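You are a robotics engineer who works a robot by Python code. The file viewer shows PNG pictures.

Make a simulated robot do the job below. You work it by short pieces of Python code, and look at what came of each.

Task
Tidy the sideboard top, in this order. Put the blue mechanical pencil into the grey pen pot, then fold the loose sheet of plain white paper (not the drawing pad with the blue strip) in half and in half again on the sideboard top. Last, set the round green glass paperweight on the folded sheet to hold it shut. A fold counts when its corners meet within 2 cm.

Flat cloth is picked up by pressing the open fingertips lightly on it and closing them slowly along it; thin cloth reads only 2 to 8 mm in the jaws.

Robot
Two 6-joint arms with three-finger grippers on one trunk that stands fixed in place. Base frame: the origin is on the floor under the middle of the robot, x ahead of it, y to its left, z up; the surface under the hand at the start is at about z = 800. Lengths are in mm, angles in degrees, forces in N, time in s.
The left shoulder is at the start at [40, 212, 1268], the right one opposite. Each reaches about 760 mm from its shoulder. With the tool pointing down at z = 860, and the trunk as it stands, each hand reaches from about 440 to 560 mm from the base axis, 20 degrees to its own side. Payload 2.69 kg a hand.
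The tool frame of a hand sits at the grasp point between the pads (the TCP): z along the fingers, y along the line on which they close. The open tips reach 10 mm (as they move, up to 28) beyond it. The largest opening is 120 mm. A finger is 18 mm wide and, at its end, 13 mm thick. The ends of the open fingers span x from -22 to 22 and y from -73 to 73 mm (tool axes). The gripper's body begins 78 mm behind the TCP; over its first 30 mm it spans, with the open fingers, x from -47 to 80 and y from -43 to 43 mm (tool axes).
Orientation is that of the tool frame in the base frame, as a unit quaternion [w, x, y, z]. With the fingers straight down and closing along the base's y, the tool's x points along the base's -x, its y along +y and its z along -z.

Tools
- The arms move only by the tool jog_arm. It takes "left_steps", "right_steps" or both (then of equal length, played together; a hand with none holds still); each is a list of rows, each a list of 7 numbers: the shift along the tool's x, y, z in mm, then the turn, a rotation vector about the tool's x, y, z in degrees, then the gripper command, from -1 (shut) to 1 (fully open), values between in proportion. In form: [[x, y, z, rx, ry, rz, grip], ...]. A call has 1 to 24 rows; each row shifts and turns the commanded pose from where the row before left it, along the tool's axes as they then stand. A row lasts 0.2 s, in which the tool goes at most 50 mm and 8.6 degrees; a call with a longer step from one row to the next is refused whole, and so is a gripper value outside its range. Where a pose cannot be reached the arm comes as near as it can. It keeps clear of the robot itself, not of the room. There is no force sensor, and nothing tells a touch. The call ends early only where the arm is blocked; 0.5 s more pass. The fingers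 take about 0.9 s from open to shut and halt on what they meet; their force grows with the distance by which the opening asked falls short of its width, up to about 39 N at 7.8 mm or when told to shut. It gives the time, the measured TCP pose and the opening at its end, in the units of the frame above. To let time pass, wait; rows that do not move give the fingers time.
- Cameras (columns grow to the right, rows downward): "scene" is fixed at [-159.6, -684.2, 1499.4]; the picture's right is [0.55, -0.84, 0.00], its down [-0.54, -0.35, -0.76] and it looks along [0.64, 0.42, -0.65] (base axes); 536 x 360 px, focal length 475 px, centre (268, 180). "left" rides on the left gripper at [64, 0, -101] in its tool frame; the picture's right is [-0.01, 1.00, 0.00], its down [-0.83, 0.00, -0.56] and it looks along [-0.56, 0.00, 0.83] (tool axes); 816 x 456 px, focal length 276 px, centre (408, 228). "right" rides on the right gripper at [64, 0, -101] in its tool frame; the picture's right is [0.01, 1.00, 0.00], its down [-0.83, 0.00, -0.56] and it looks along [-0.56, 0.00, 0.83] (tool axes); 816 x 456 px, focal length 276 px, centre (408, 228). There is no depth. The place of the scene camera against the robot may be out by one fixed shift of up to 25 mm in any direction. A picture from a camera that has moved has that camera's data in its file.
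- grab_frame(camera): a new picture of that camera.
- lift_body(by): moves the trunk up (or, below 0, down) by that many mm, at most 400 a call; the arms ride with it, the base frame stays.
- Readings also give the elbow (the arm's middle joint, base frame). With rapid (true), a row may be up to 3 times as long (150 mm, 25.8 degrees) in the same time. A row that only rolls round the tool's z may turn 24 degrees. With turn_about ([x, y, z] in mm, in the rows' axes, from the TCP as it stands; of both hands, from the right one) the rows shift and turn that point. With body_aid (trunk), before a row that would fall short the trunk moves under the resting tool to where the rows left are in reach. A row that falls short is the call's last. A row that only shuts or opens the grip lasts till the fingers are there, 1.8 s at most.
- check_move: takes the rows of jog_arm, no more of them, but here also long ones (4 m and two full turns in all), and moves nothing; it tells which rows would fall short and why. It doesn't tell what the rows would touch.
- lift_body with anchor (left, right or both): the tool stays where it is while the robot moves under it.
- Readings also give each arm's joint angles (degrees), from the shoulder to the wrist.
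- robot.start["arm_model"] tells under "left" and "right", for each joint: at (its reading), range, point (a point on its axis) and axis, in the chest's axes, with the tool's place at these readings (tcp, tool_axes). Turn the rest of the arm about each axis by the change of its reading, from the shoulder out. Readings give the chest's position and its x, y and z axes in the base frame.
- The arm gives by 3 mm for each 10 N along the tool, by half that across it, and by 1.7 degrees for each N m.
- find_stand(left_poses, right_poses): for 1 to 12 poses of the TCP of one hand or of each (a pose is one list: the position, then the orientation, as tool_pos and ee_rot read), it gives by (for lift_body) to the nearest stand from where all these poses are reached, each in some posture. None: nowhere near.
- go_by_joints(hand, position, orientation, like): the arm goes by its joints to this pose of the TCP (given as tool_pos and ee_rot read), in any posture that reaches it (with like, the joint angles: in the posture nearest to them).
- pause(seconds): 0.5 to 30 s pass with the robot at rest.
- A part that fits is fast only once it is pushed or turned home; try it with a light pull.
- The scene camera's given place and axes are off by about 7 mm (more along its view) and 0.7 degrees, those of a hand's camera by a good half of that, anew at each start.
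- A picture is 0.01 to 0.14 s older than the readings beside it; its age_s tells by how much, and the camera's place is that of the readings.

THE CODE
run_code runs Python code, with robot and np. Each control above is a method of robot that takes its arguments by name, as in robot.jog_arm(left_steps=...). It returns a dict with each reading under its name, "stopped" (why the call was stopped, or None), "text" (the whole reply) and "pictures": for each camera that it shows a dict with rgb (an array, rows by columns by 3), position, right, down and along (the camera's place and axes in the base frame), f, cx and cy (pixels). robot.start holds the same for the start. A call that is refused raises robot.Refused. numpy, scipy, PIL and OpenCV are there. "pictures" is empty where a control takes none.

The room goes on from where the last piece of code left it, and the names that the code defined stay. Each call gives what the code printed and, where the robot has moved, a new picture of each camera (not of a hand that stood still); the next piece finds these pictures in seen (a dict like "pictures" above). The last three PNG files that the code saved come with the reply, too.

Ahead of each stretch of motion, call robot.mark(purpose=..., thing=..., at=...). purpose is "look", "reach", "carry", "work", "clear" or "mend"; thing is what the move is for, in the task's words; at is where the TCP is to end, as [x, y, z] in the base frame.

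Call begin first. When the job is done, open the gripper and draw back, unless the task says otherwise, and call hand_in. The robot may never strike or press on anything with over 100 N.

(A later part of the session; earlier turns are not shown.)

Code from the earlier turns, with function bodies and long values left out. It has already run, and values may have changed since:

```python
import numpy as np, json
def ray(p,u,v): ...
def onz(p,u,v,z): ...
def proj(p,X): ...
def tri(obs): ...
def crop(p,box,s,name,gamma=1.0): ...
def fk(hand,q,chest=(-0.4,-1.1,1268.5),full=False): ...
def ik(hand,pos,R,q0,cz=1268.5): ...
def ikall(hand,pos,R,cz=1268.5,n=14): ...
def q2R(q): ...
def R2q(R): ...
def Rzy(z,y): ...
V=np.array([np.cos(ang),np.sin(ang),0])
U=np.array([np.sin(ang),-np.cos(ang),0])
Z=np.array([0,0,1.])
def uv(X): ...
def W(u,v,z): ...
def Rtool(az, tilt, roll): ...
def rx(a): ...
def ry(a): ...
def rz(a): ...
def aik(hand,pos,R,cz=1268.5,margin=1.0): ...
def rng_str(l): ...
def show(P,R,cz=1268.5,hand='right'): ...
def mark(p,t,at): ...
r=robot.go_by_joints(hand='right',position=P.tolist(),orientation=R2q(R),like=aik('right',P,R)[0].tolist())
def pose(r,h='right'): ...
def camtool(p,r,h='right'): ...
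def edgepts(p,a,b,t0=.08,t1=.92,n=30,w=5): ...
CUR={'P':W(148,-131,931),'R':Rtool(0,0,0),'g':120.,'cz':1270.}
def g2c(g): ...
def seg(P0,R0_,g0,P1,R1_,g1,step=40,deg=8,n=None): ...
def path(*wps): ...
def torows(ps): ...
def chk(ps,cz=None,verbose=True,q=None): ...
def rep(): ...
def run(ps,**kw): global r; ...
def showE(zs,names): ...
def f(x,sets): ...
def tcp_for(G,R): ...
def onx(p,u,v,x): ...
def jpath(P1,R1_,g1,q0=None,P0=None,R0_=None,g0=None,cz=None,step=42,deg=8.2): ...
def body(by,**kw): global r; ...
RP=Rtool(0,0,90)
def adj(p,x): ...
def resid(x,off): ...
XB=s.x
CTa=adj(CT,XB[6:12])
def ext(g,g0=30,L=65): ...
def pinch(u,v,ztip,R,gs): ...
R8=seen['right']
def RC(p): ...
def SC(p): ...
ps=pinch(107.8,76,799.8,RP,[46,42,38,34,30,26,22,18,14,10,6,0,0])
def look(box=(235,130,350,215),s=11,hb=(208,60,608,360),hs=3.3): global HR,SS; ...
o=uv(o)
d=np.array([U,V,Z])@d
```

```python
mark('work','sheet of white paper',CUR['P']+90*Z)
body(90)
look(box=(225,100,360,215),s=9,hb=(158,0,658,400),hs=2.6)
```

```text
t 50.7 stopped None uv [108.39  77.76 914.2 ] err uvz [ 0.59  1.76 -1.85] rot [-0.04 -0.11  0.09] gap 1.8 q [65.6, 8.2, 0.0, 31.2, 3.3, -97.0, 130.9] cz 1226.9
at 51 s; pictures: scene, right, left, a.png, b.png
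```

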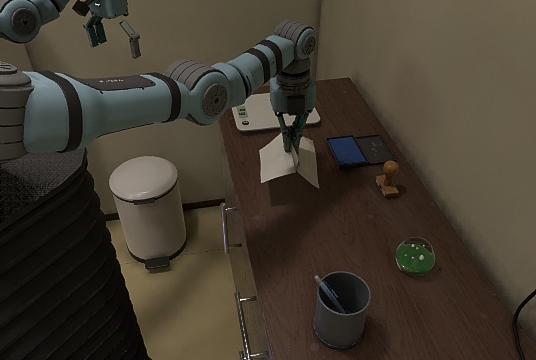

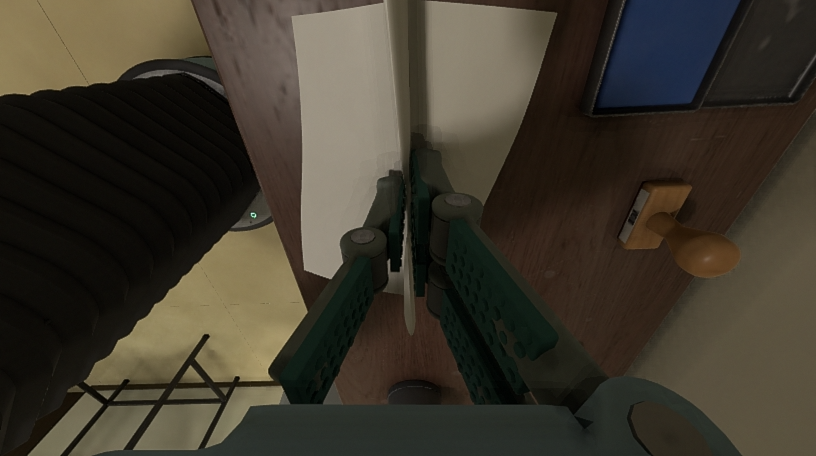

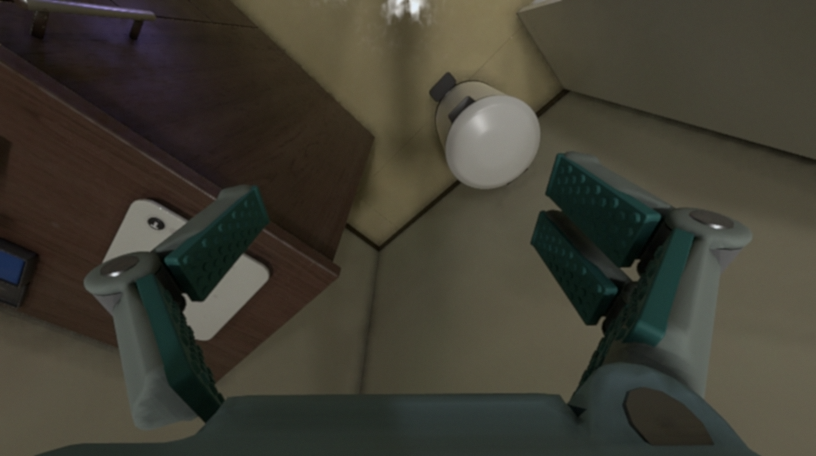

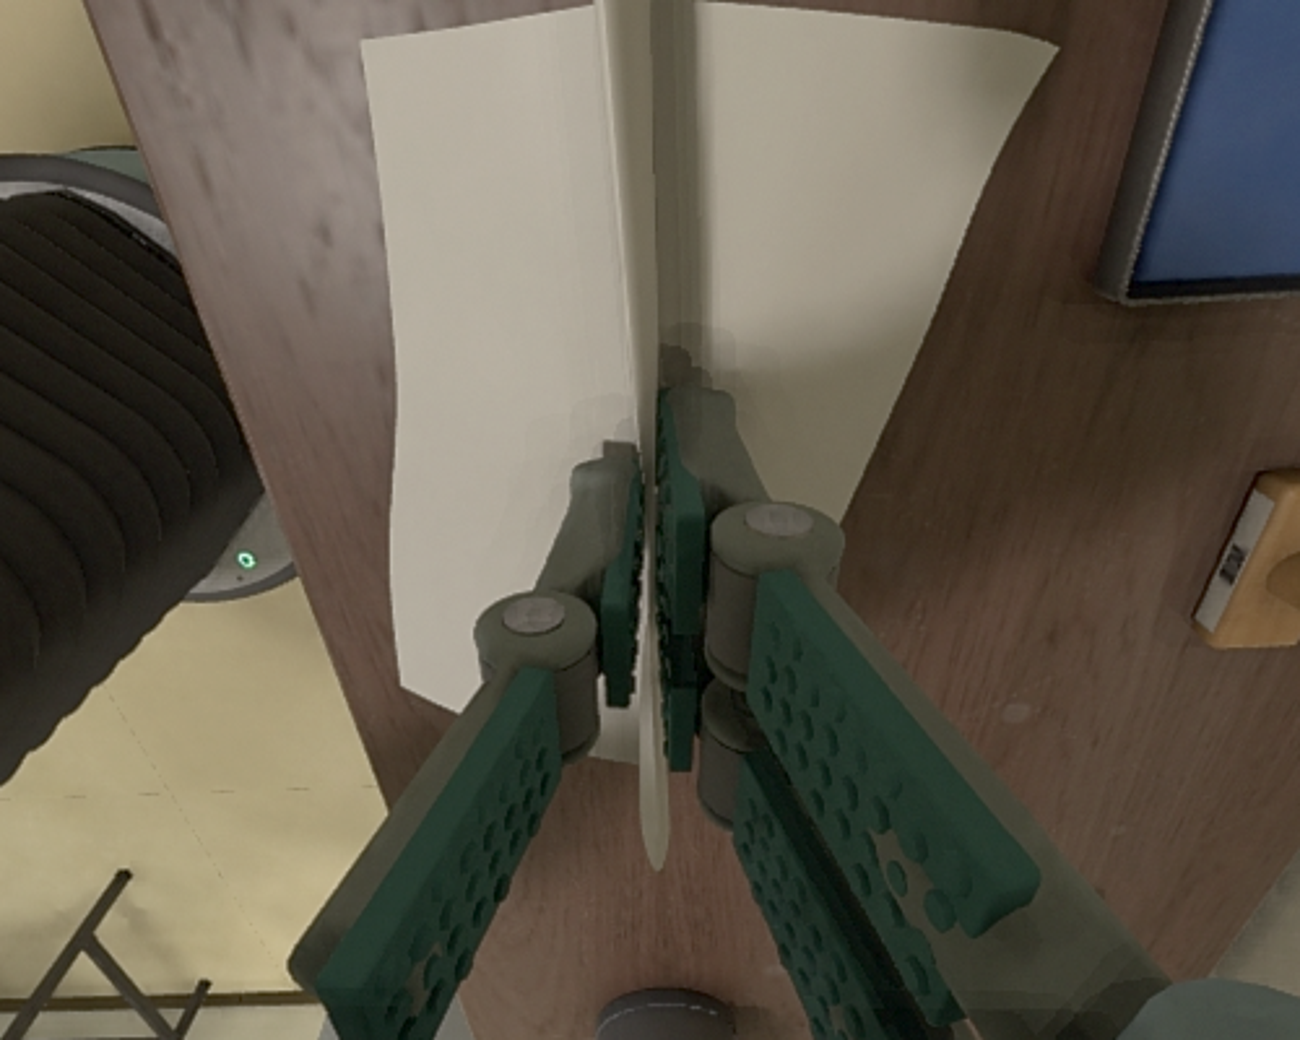

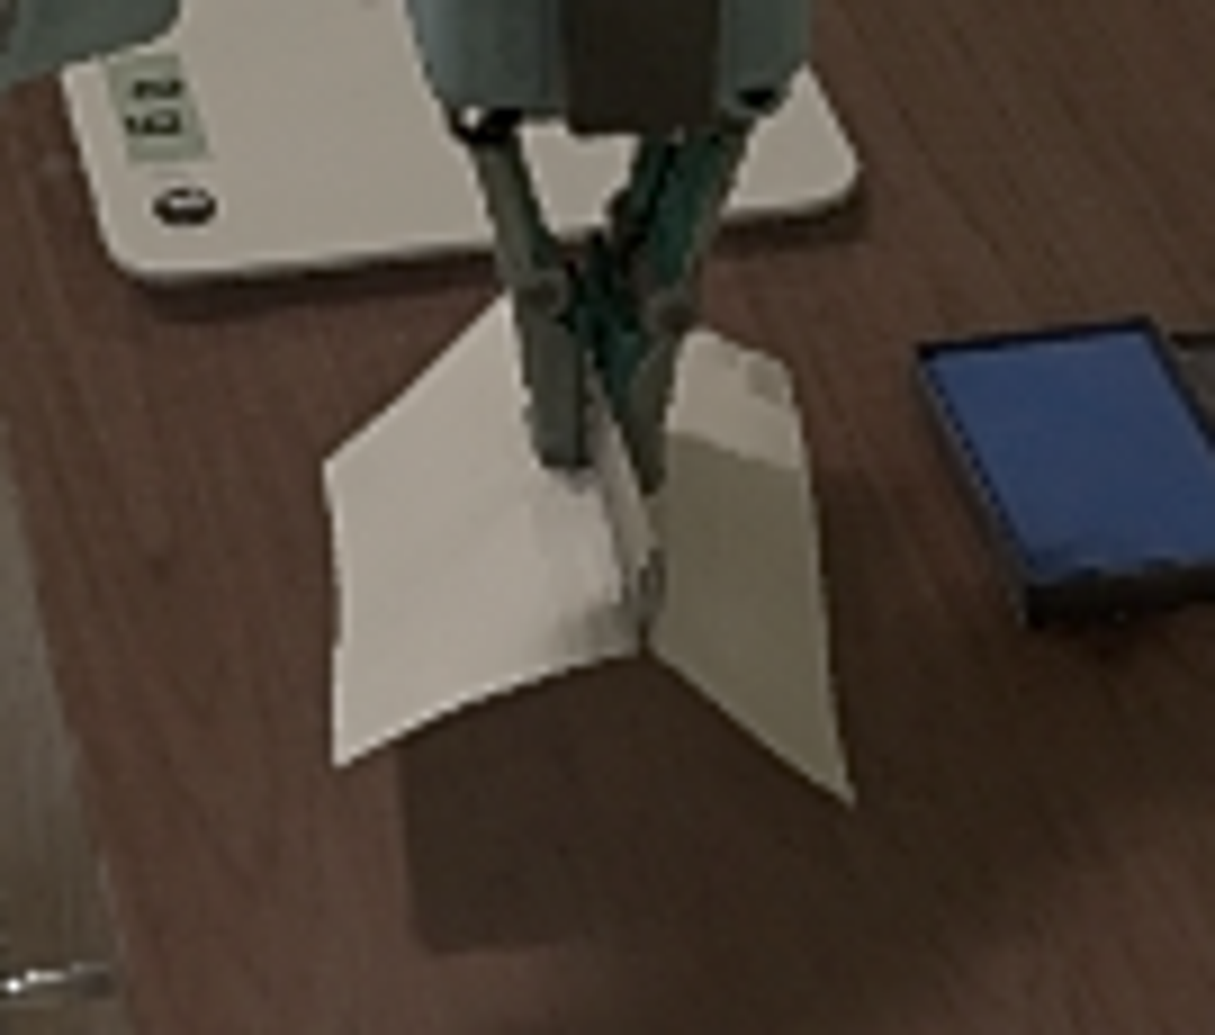

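```python
def tp(u,v,z,t,roll=90,az=0,g=0,**kw):
    R=Rtool(az,t,roll); return (W(u,v,z)-R[:,2]*26,R,g,kw)
ps=path(tp(120,58,895,32),tp(125,35,892,65))
ok=chk(ps)
chk([w[:3] for w in [tp(105,30,880,65),tp(75,25,850,60),tp(62,22,818,55),tp(62,22,811,35)]],q=aik('right',*ps[-1][:2],1227)[0])
if ok:
    mark('work','sheet of white paper',ps[-1][0]); run(ps)
    look(box=(215,110,360,235),s=8,hb=(158,0,658,400),hs=2.2)
```

```text
0 [107.41  71.5  916.3 ] [  55    7   54   -2 -103  132] 23
1 [107.01  67.   916.55] [  48    5   66   -8 -103  132] 13
2 [106.62  62.5  916.8 ] [  43    2   76  -16 -101  131] 9
3 [106.22  58.   917.05] [ 37  -1  83 -24 -96 131] 8
4 [105.26  53.4  914.24] [ 32  -3  87 -30 -91 131] 7
5 [104.31  48.8  911.42] [ 28  -5  90 -37 -84 132] 7
6 [103.35  44.2  908.61] [ 24  -7  91 -44 -77 134] 7
7 [102.39  39.6  905.8 ] [ 20  -8  91 -51 -69 138] 8
8 [101.44  35.   902.99] [ 16 -10  90 -59 -62 144] 8
0 [ 81.44  30.   890.99] [ 12 -12  92 -62 -61 145] 4
1 [ 52.48  25.   863.  ] [  9 -14  93 -61 -62 145] 4
2 [ 40.7   22.   832.91] [  8 -14  91 -57 -63 145] 4
3 [ 47.09  22.   832.3 ] [ 17  -6  93 -31 -85 134] 26
t 54.1 stopped None uv [102.06  37.7  903.5 ] err uvz [0.63 2.7  0.51] rot [ 0.15  0.05 -0.09] gap 2.2 q [16.7, -9.5, 0.0, 88.8, -59.3, -62.2, 144.7] cz 1226.8
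at 55 s; pictures: scene, right, a.png, b.png
```

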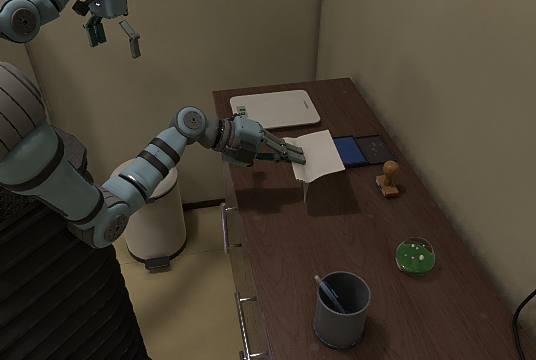

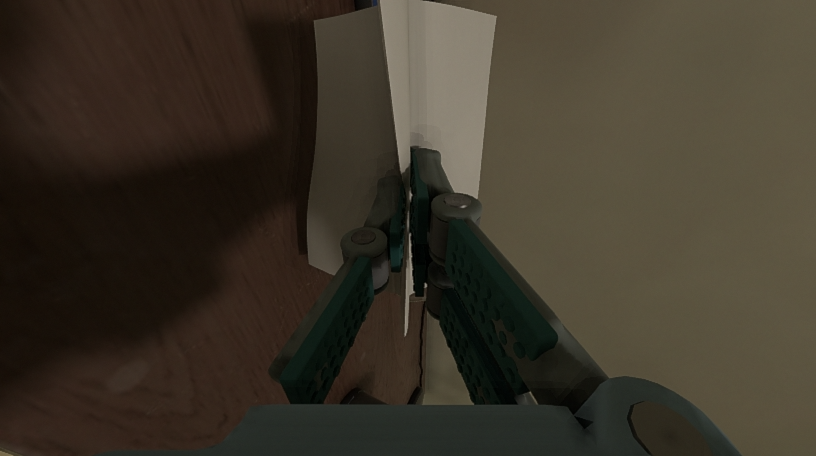

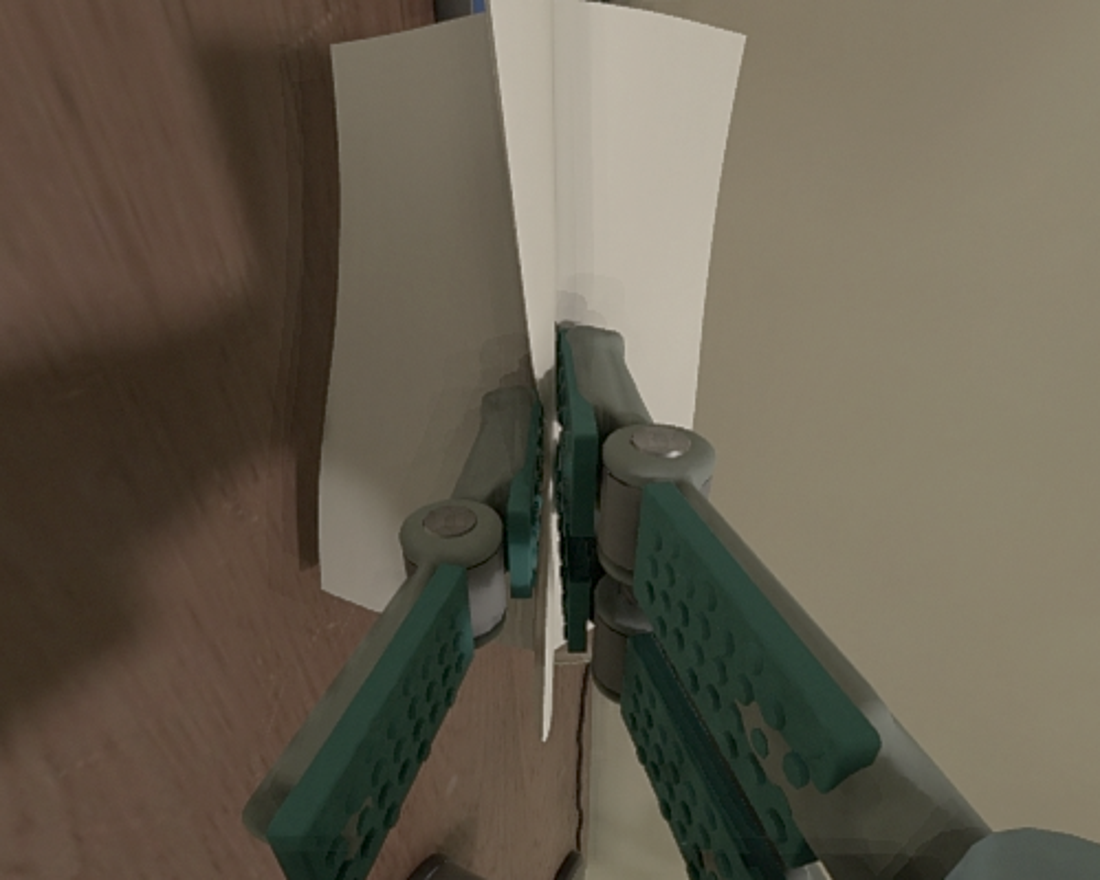

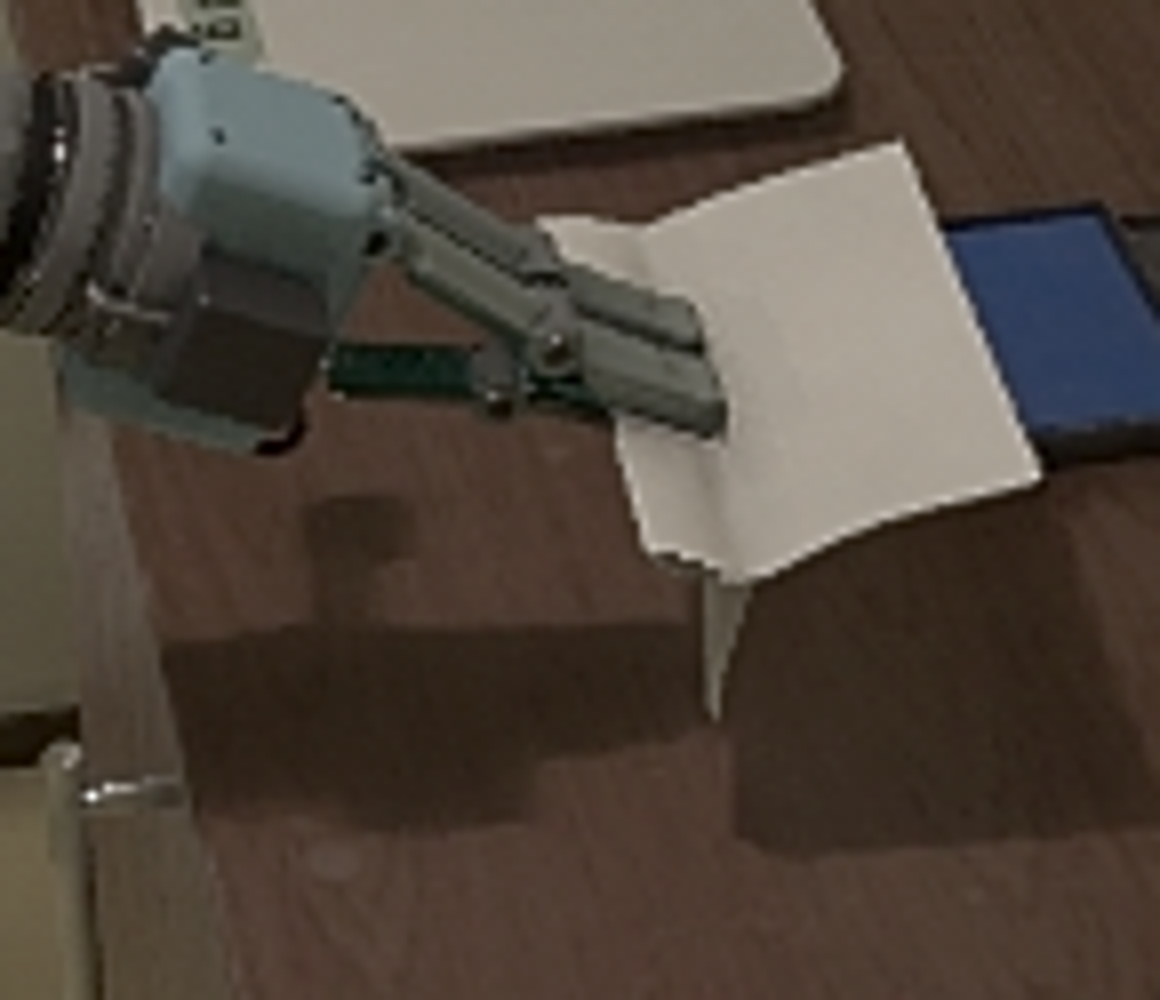

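```python
def T2(h,s): X,e=tri([(RC(HR),*h),(SC(SS),*s)]); return uv(X),e
print('D',T2((304.4,268.2),(304.5,200.2)))
print('B',T2((496.5,16),(215+903/8,110+141/8)))
print('crease ends',T2((405.5,337),(215+648/8,110+552/8)))
o,d=ray(RC(HR),314,20);o=uv(o);d=np.array([U,V,Z])@d;print('A',o+d*(112-o[1])/d[1])
```

```text
D (array([113.36, -21.52, 827.9 ]), [9.4, 9.4])
B (array([198.27, 113.21, 911.88]), [2.8, 2.8])
crease ends (array([ 95.73, -35.02, 904.07]), [2.1, 2.1])
A [174.51 112.   806.15]
at 55 s; pictures: none, as the robot has not moved
```

```python
def wing(px,L=77,p=None,zh=27):
    o,d=ray(CTa,*px); o2=o[1:]-[0,zh]; d2=d[1:]
    a=d2@d2;b=2*o2@d2;c=o2@o2-L*L; t=(-b+np.sqrt(b*b-4*a*c))/(2*a); X=o+d*t
    P,R=pose(r); return round(float(np.degrees(np.arctan2(X[1],X[2]-zh))),1),round(float(X[0]),1),uv(P+R@X)
for px in [(314,20),(315,140),(308,230),(304.4,268.2),(496.5,16),(480,190)]: print(px,wing(px))
print('before');[print(px,wing(px)[:2]) for px in [(292,16),(302,160),(303,264),(556,13),(485,200)]]
```

```text
(314, 20) (-40.1, 73.3, array([159.06, 111.15, 822.41]))
(315, 140) (-49.3, 11.7, array([147.36,  49.58, 817.97]))
(308, 230) (-64.5, -45.9, array([127.02,  -8.03, 814.95]))
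(304.4, 268.2) (-73.7, -71.3, array([114.74, -33.4 , 815.77]))
(496.5, 16) (39.3, 74.9, array([201.27, 112.4 , 911.23]))
(480, 190) (43.9, -26.3, array([199.33,  11.16, 916.93]))
before
(292, 16) (-49.1, 74.5)
(302, 160) (-58.4, 2.2)
(303, 264) (-73.8, -67.2)
(556, 13) (64.2, 74.2)
(485, 200) (47.9, -32.6)
at 55 s; pictures: none, as the robot has not moved
```

```python
ps=path(tp(122,33,882,73,step=12),tp(106,30,873,75,step=12),tp(86,27,862,72,step=12),tp(68,24,842,66,step=14),tp(58,22,822,58,step=14))
ok=chk(ps)
if ok:
    mark('work','sheet of white paper',ps[-1][0]); run(ps)
    look(box=(205,130,350,245),s=8,hb=(158,0,658,400),hs=2.2)
```

```text
0 [ 99.29  34.   896.29] [ 14 -10  87 -66 -58 150] 7
1 [ 97.14  33.   889.6 ] [ 13 -10  84 -74 -54 158] 8
2 [ 89.01  31.5  884.67] [ 12 -11  83 -77 -53 161] 3
3 [ 80.89  30.   879.73] [ 10 -12  83 -80 -52 164] 3
4 [ 71.08  28.5  874.88] [  9 -13  85 -79 -53 162] 2
5 [ 61.27  27.   870.03] [  8 -15  86 -79 -53 161] 2
6 [ 52.76  25.5  861.3 ] [  7 -15  87 -75 -54 158] 3
7 [ 44.25  24.   852.58] [  6 -16  89 -72 -55 155] 3
8 [ 40.1   23.   844.18] [  6 -16  90 -67 -57 151] 5
9 [ 35.95  22.   835.78] [  6 -15  91 -62 -60 148] 5
t 56.4 stopped None uv [ 95.79  34.47 888.  ] err uvz [59.84 12.47 52.22] rot [ -0.01 -15.31  -0.24] gap 2.6 q [13.3, -10.6, 0.0, 82.8, -74.5, -54.0, 159.1] cz 1226.8
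at 57 s; pictures: scene, right, a.png, b.png
```

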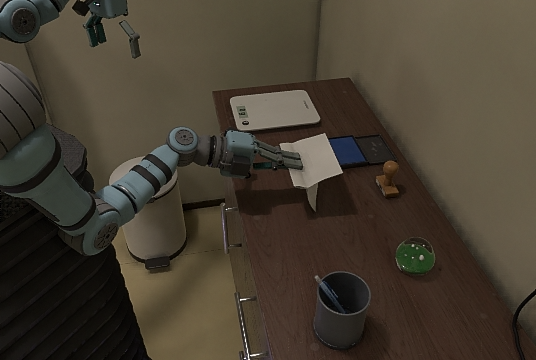

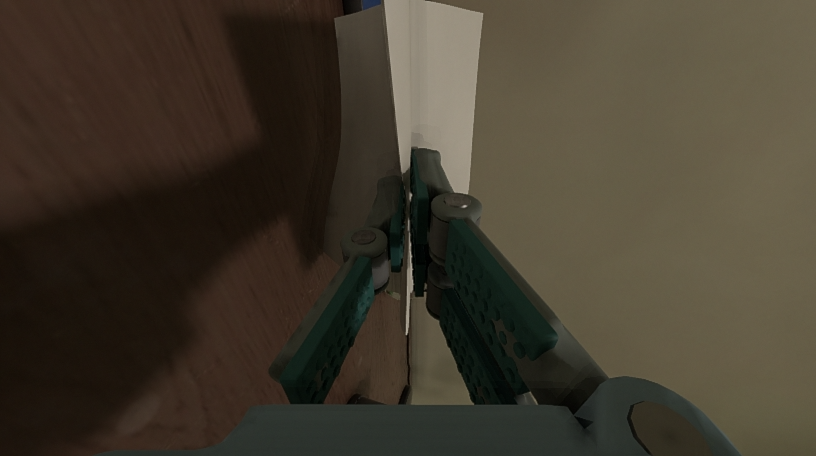

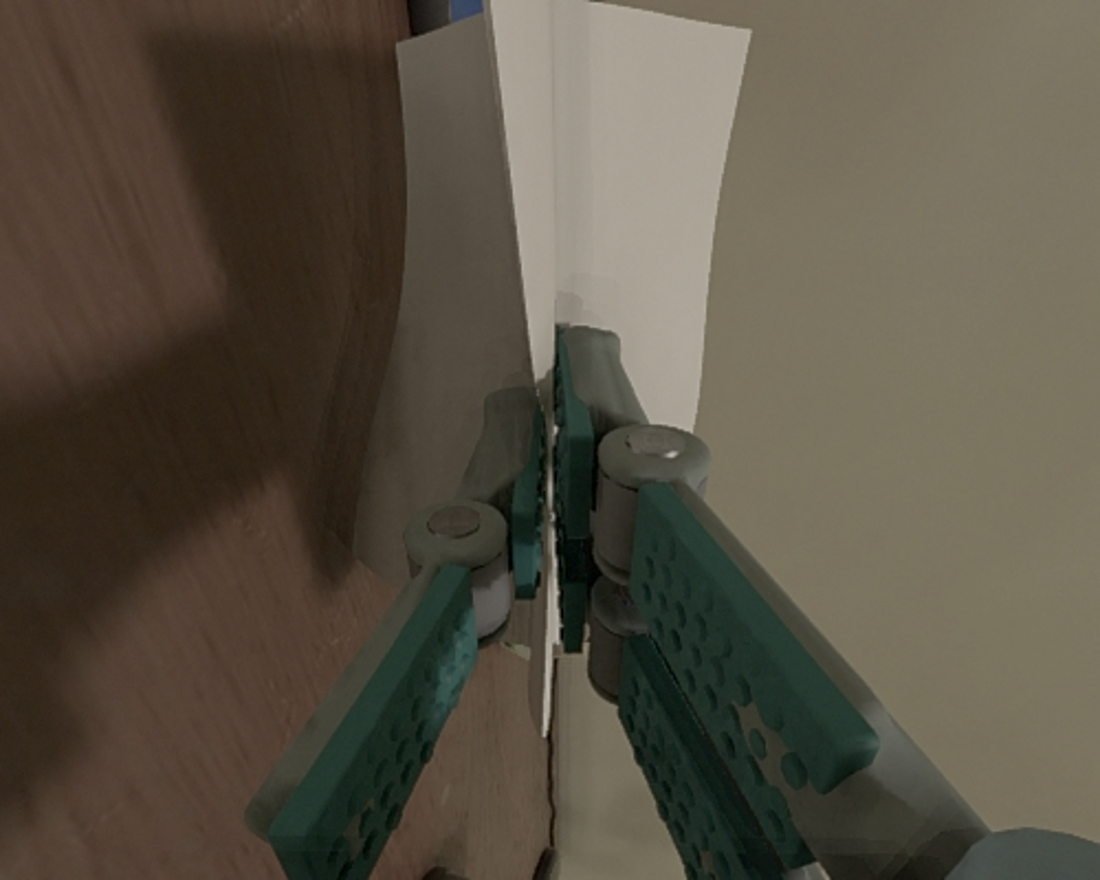

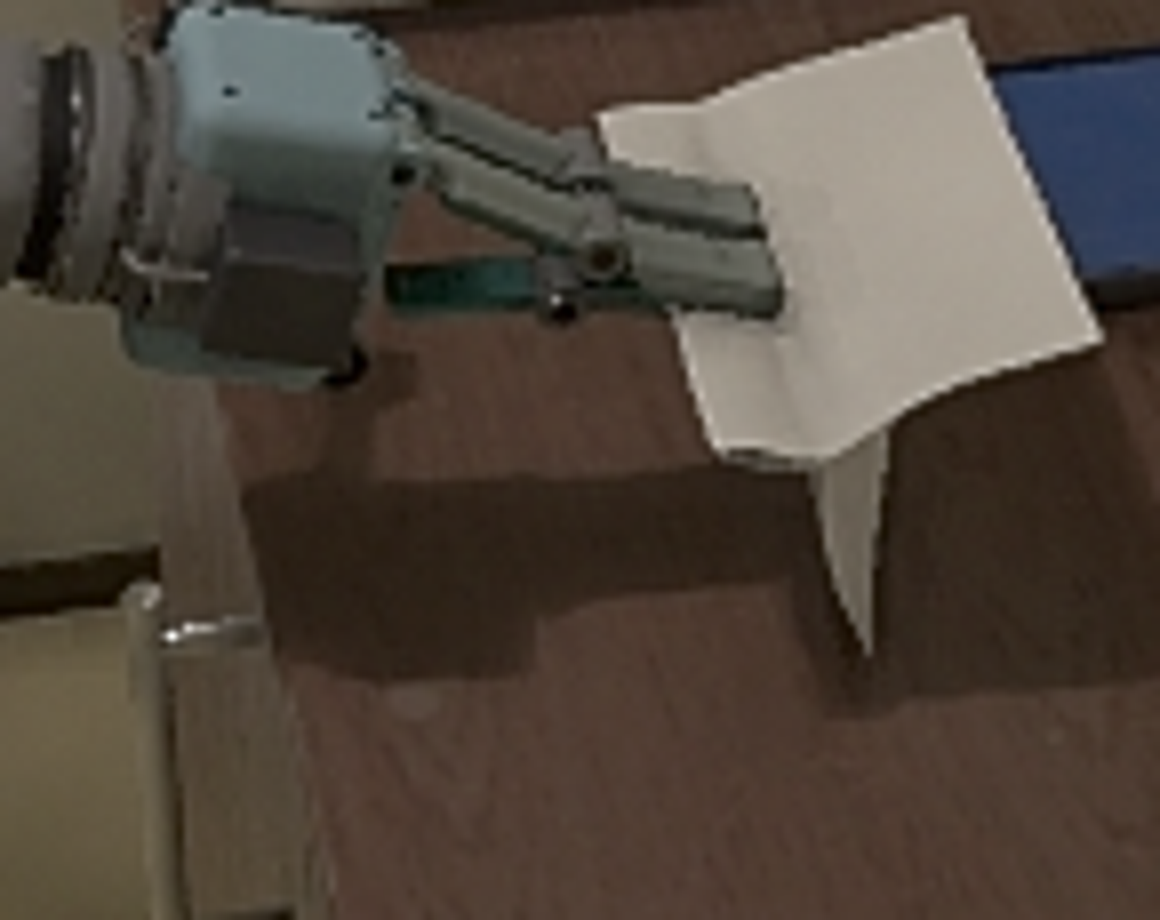

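```python
print(r['text'])
CUR['P'],CUR['R']=pose(r)
def cm(ps):
    c=robot.check_move(right_steps=torows(ps)); print(c['text'])
cm(path(tp(106,30,873,75,step=12),tp(86,27,862,72,step=12),tp(68,24,842,66,step=14),tp(58,22,822,58,step=14)))
cm(path(tp(106,0,868,68,step=12),tp(86,-20,855,62,step=12),tp(70,-30,838,56,step=14),tp(62,-30,820,50,step=14),tp(62,-30,811,35)))
```

```text
time: 56.4
left_tool_pos: [552.1, 212.7, 997.6]
left_ee_rot: [0.0, -0.001, 1.0, 0.0]
left_finger_gap: 120.3
left_joint angles: [68.4, 0.0, 0.0, 45.8, 0.0, -114.2, 0.1]
left_elbow: [321.0, 213.9, 1145.5]
right_tool_pos: [513.8, -304.5, 888.0]
right_ee_rot: [0.558, 0.75, 0.286, 0.213]
right_finger_gap: 2.6
right_joint angles: [13.3, -10.6, 0.0, 82.8, -74.5, -54.0, 159.1]
right_elbow: [131.2, -157.0, 956.4]
right hand out of reach, approached as far as the arm can: row 3 (row 3: the arm would meet the robot's body; short by 9.0 mm and 1.0 degrees)
right joints allow a turn about the tool's z of: [10.0, -330.0]
trunk travel left (down, up): [-355.0, 142.0]
chest position: [0.6, 0.9, 1226.8]
chest axes: [[1.0, 0.0, 0.0], [0.0, 1.0, -0.0002], [0.0, 0.0002, 1.0]]
right hand would fall short: row 1, 2, 3, 4, 5, 6 (row 1: the arm would meet the robot's body; short by 8.0 mm and 1.0 degrees; no clear posture reaches the last pose from here; it does with the tool turned by [11.0, 10.0, 0.0] degrees about the base axes; with body_aid the robot looks for a place from which the rows are in reach)
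every row is in reach
at 60 s; pictures: scene
```

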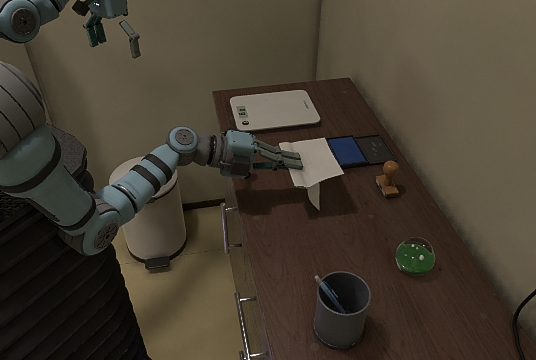

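```python
def go(ps,purpose,thing='sheet of white paper',**kw):
    c=robot.check_move(right_steps=torows(ps[:24]))
    if 'every row is in reach' not in c['text']: print('NOT RUN:',c['text']); return False
    mark(purpose,thing,ps[-1][0]); run(ps,**kw)
    if 'out of reach' in r['text']: print(r['text']); CUR['P'],CUR['R']=pose(r)
    return True
ps=path(tp(106,10,870,69,step=14),tp(86,-12,856,63,step=14),tp(70,-25,838,57,step=14),tp(62,-30,820,50,step=14),tp(62,-30,812,38))
go(ps,'work')
look(box=(205,130,350,245),s=8,hb=(158,0,658,400),hs=2.2)
```

```text
t 66.2 stopped None uv [ 48.2  -30.19 831.9 ] err uvz [ 2.2  -0.19 -0.59] rot [ 0.18 -0.11  0.23] gap 1.7 q [8.3, 0.0, 0.0, 103.9, -27.2, -84.8, 133.5] cz 1226.8
at 67 s; pictures: scene, right, a.png, b.png
```

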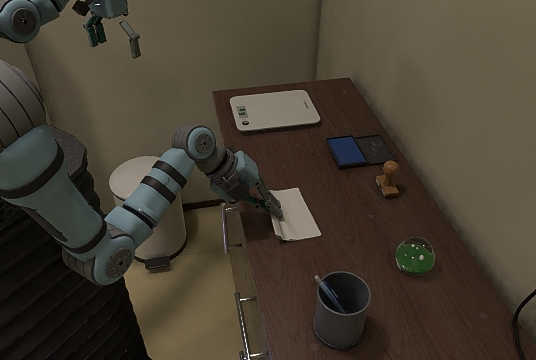

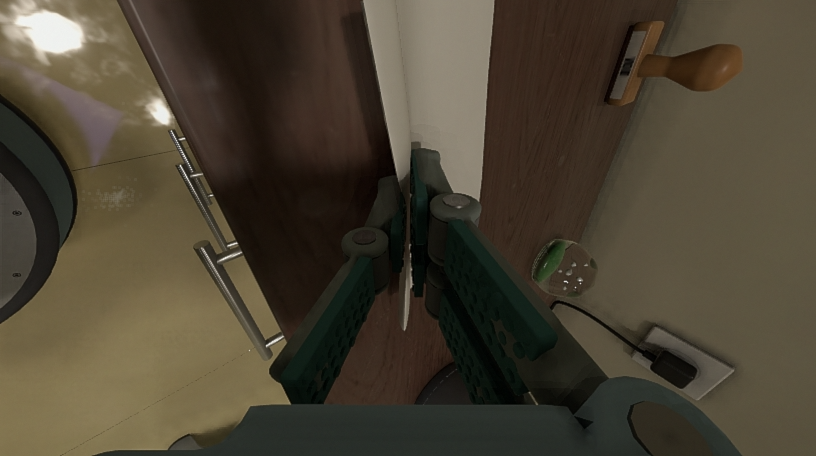

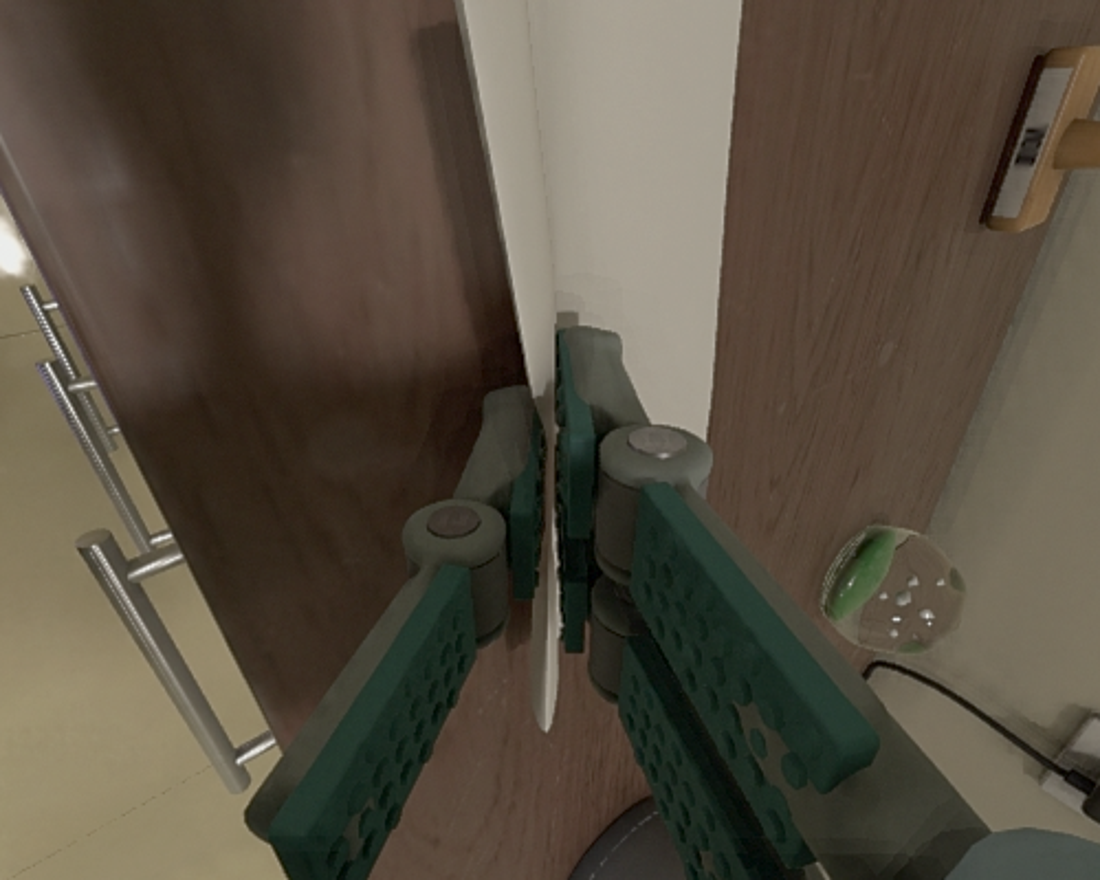

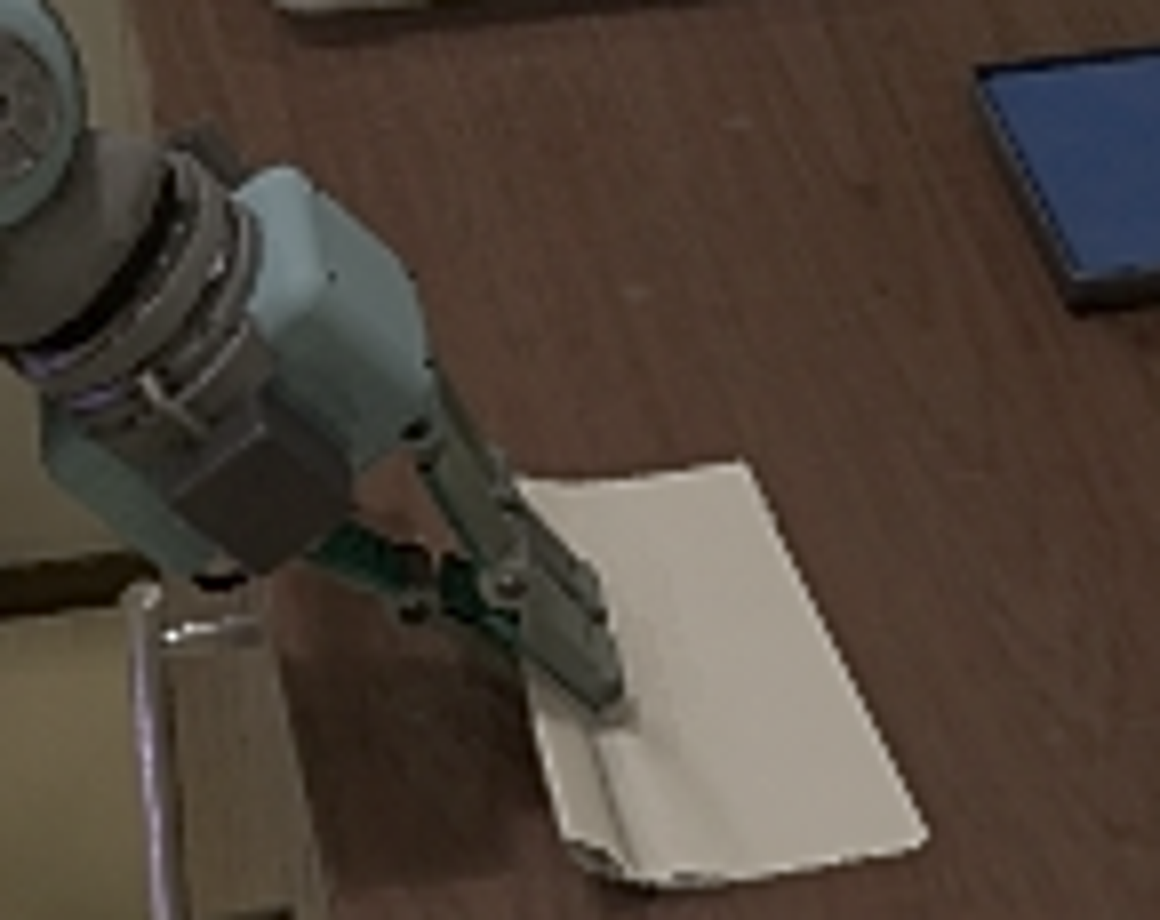

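```python
ps=path(tp(75,-30,850,42,80),tp(92,-30,895,46,55),tp(110,-30,918,52,0),tp(122,-30,915,58,-45),tp(128,-30,895,62,-90))
print(len(ps),chk(ps,verbose=False))
c=robot.check_move(right_steps=torows([ps[i] for i in range(1,len(ps),2)]+[ps[-1]]));print(c['text'])
if 'every row' in c['text']:
    go(ps,'work')
    look(box=(205,120,360,245),s=7.5,hb=(158,0,658,400),hs=2.2)
```

```text
25 True
every row is in reach
t 75.2 stopped None uv [104.92 -30.41 911.8 ] err uvz [ 0.73 -0.41  1.  ] rot [-0.05  0.07  0.36] gap 1.7 q [9.2, -0.1, 0.0, 105.7, -43.8, -70.7, -37.1] cz 1226.8
t 76.0 stopped None uv [105.32 -28.47 908.5 ] err uvz [0.27 1.53 1.29] rot [0.17 0.18 0.17] gap 0.8 q [8.8, -0.1, 0.0, 104.8, -44.4, -69.3, -43.3] cz 1226.8
at 77 s; pictures: scene, right, a.png, b.png
```

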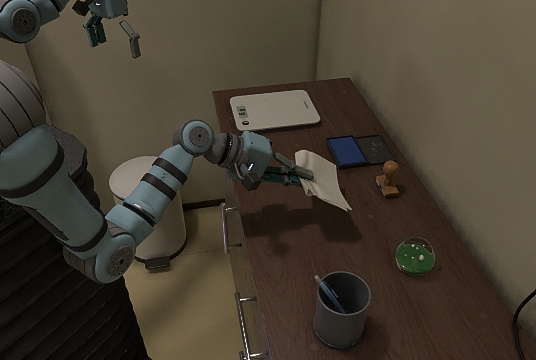

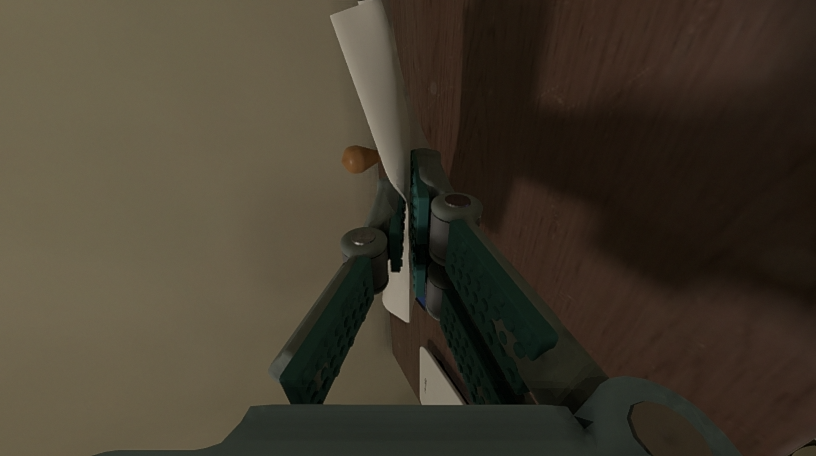

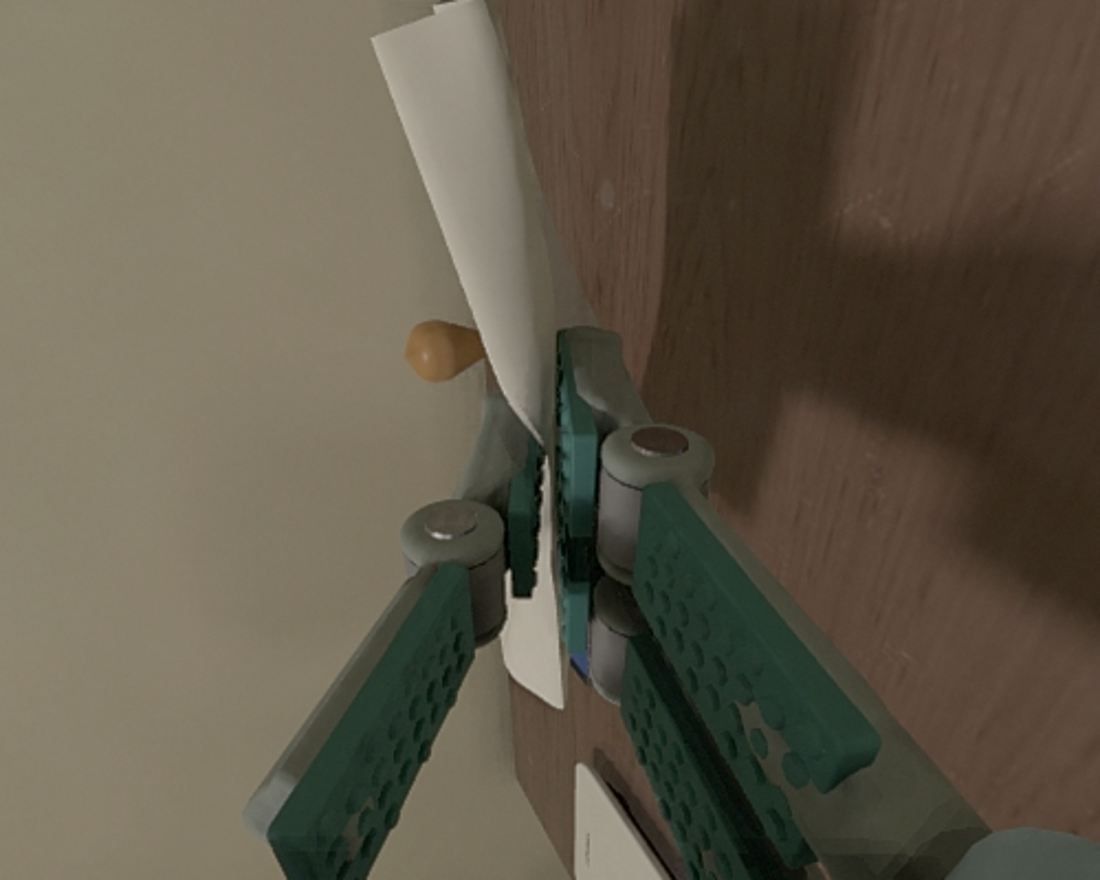

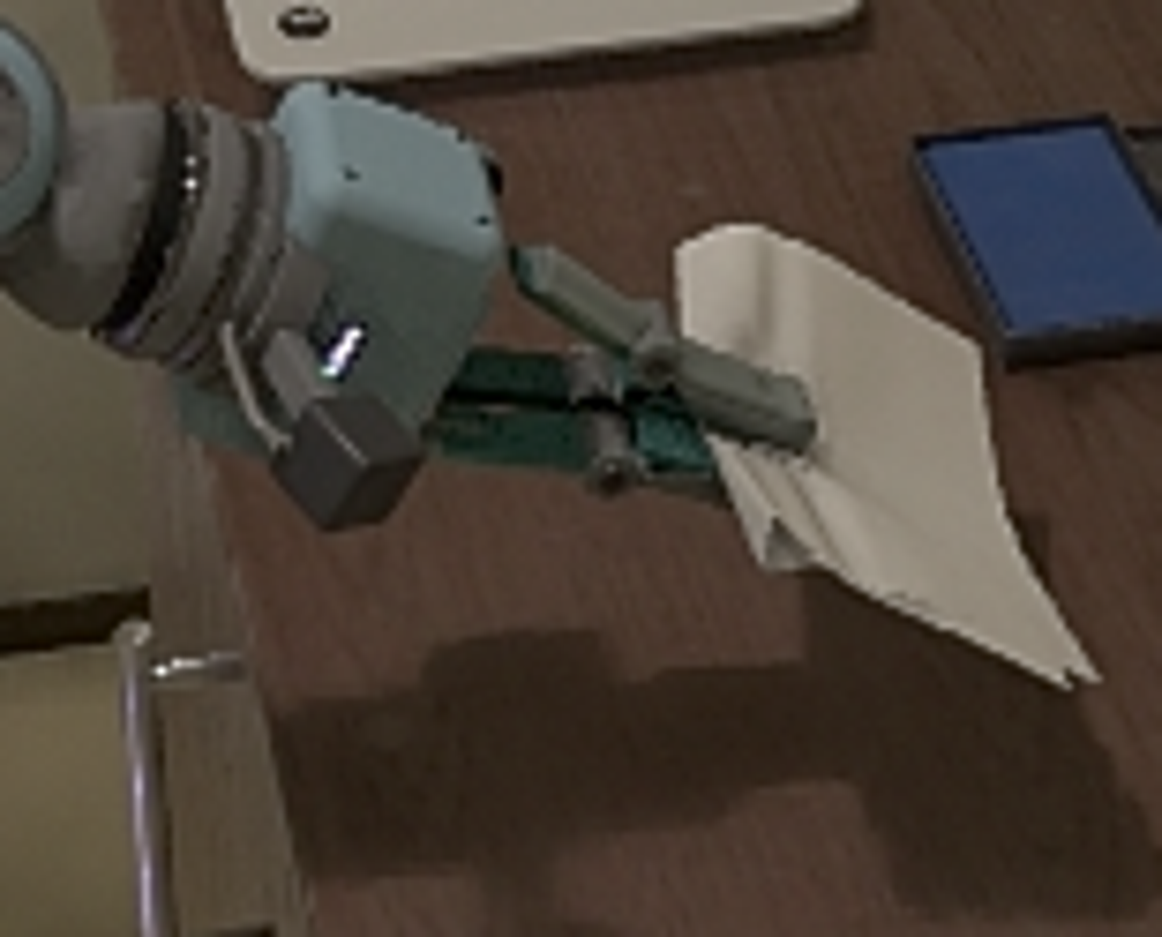

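```python
look(box=(285,140,360,220),s=14,hb=(300,0,480,340),hs=3.5)
L=robot.grab_frame(camera='left')['pictures']['left'];crop(L,(0,0,300,300),3,'c.png',0.7)
print(T2((330.5,16),(205+1100/7.5,120+682/7.5)),T2((358,2),(205+1068/7.5,120+688/7.5)))
```

```text
(array([ 188.16, -112.75,  896.7 ]), [11.4, 11.4]) (array([ 180.13, -114.14,  888.92]), [5.5, 5.5])
at 80 s; pictures: a.png, b.png, c.png
```

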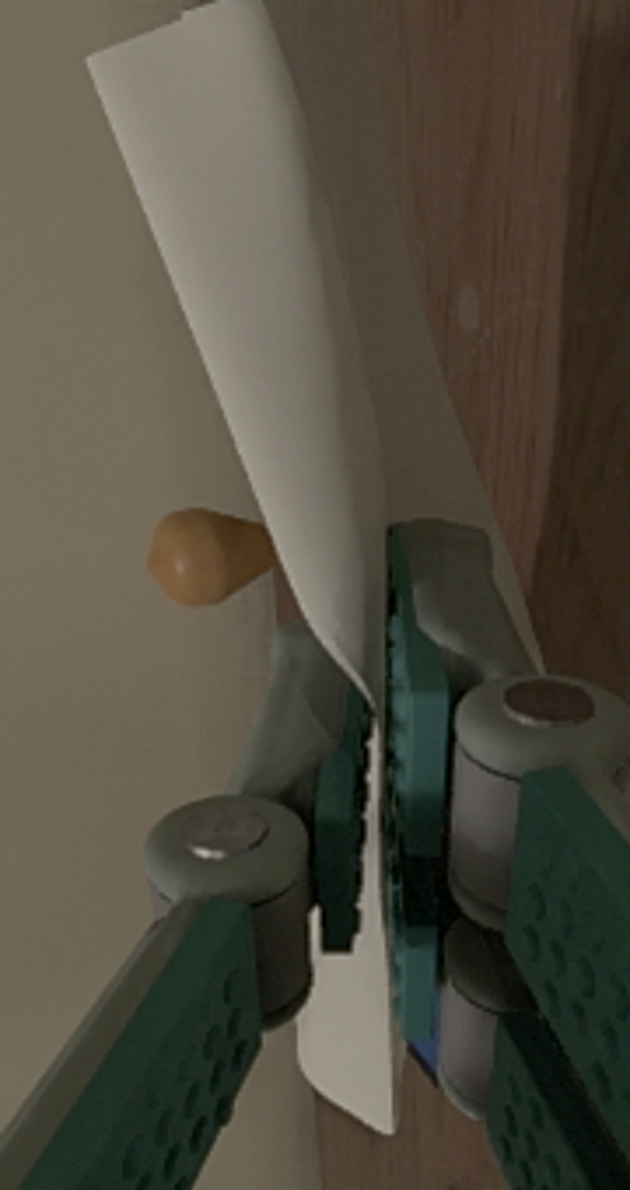

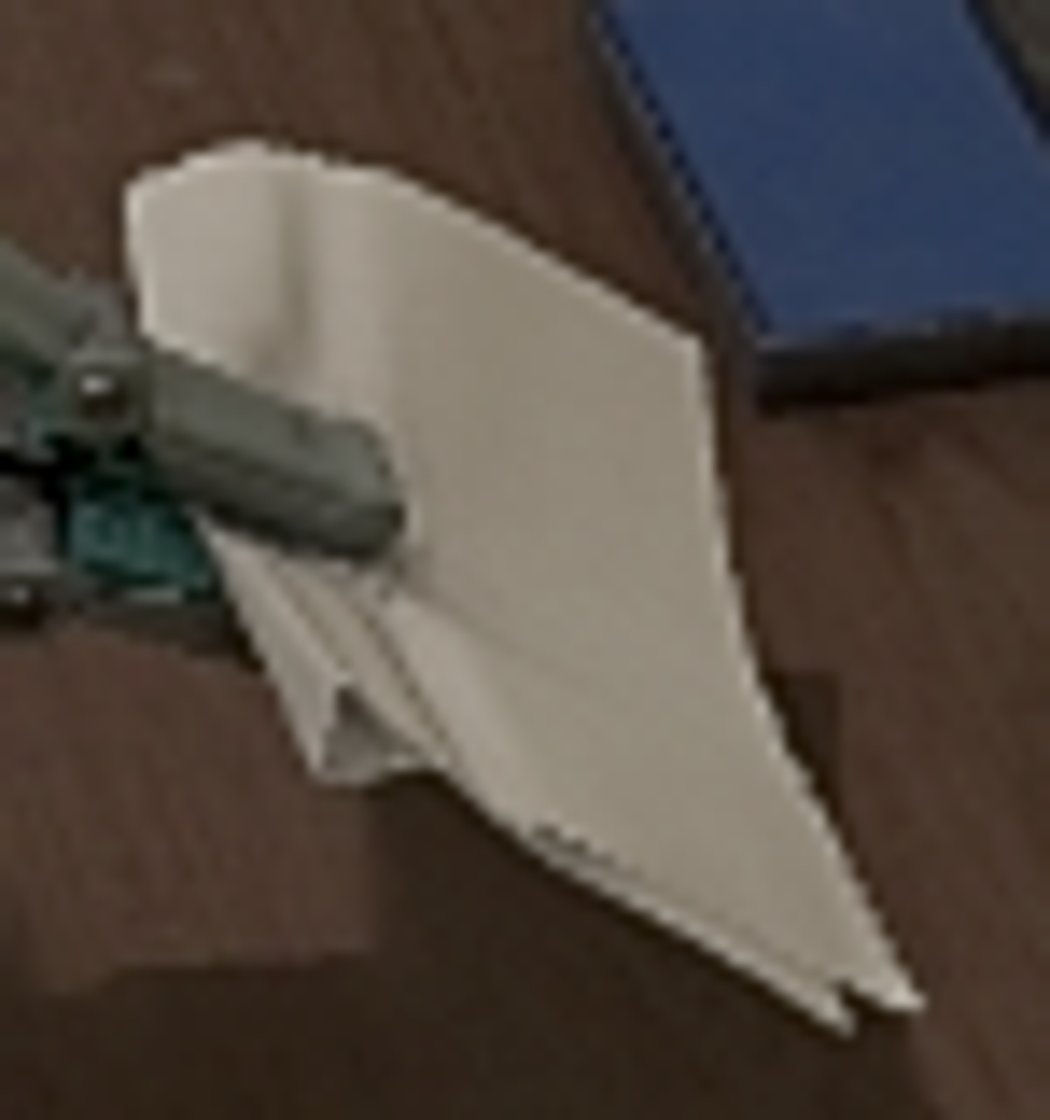

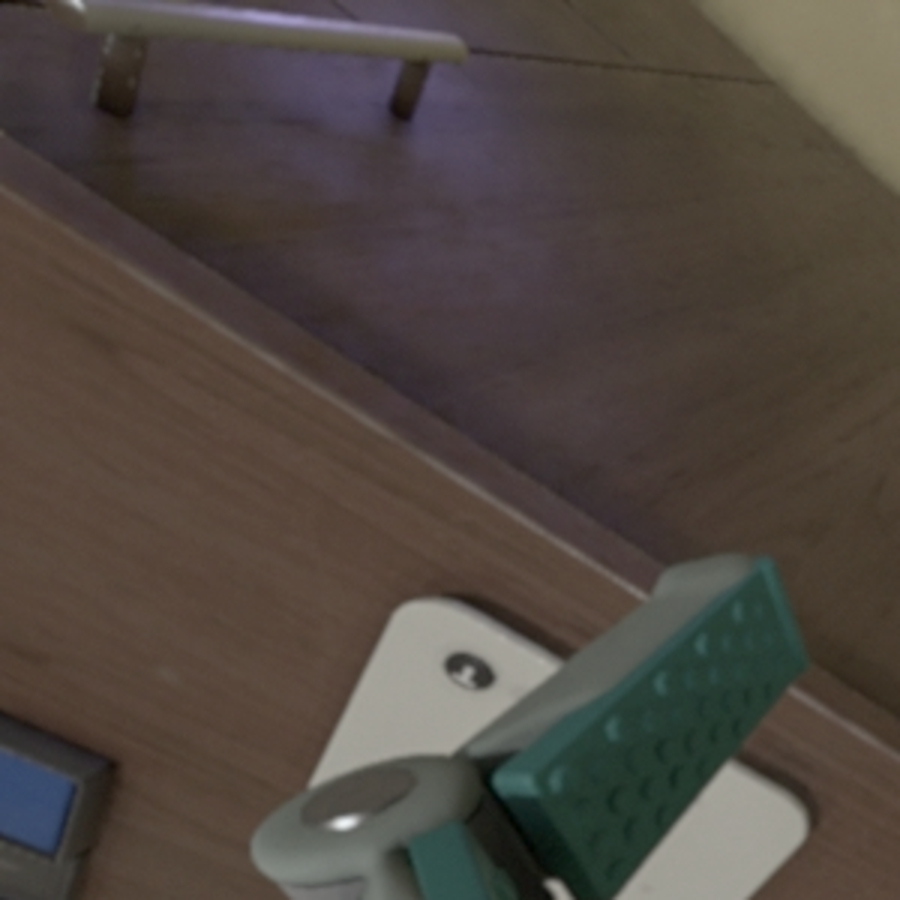

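```python
ps=path(tp(112,-30,858,62,-90,step=20),tp(90,-30,832,57,-90,step=14),tp(76,-30,818,51,-90,step=12),tp(75,-30,813,45,-90))
go(ps,'work')
look(box=(245,170,355,255),s=11,hb=(208,0,608,400),hs=2.5)
```

```text
t 85.4 stopped None uv [ 55.35 -30.31 831.5 ] err uvz [-1.26 -0.31  0.12] rot [-0.14  0.33  0.26] gap 2.4 q [6.3, -1.9, 0.0, 102.1, -34.2, -76.7, -44.3] cz 1226.8
at 86 s; pictures: scene, right, a.png, b.png
```

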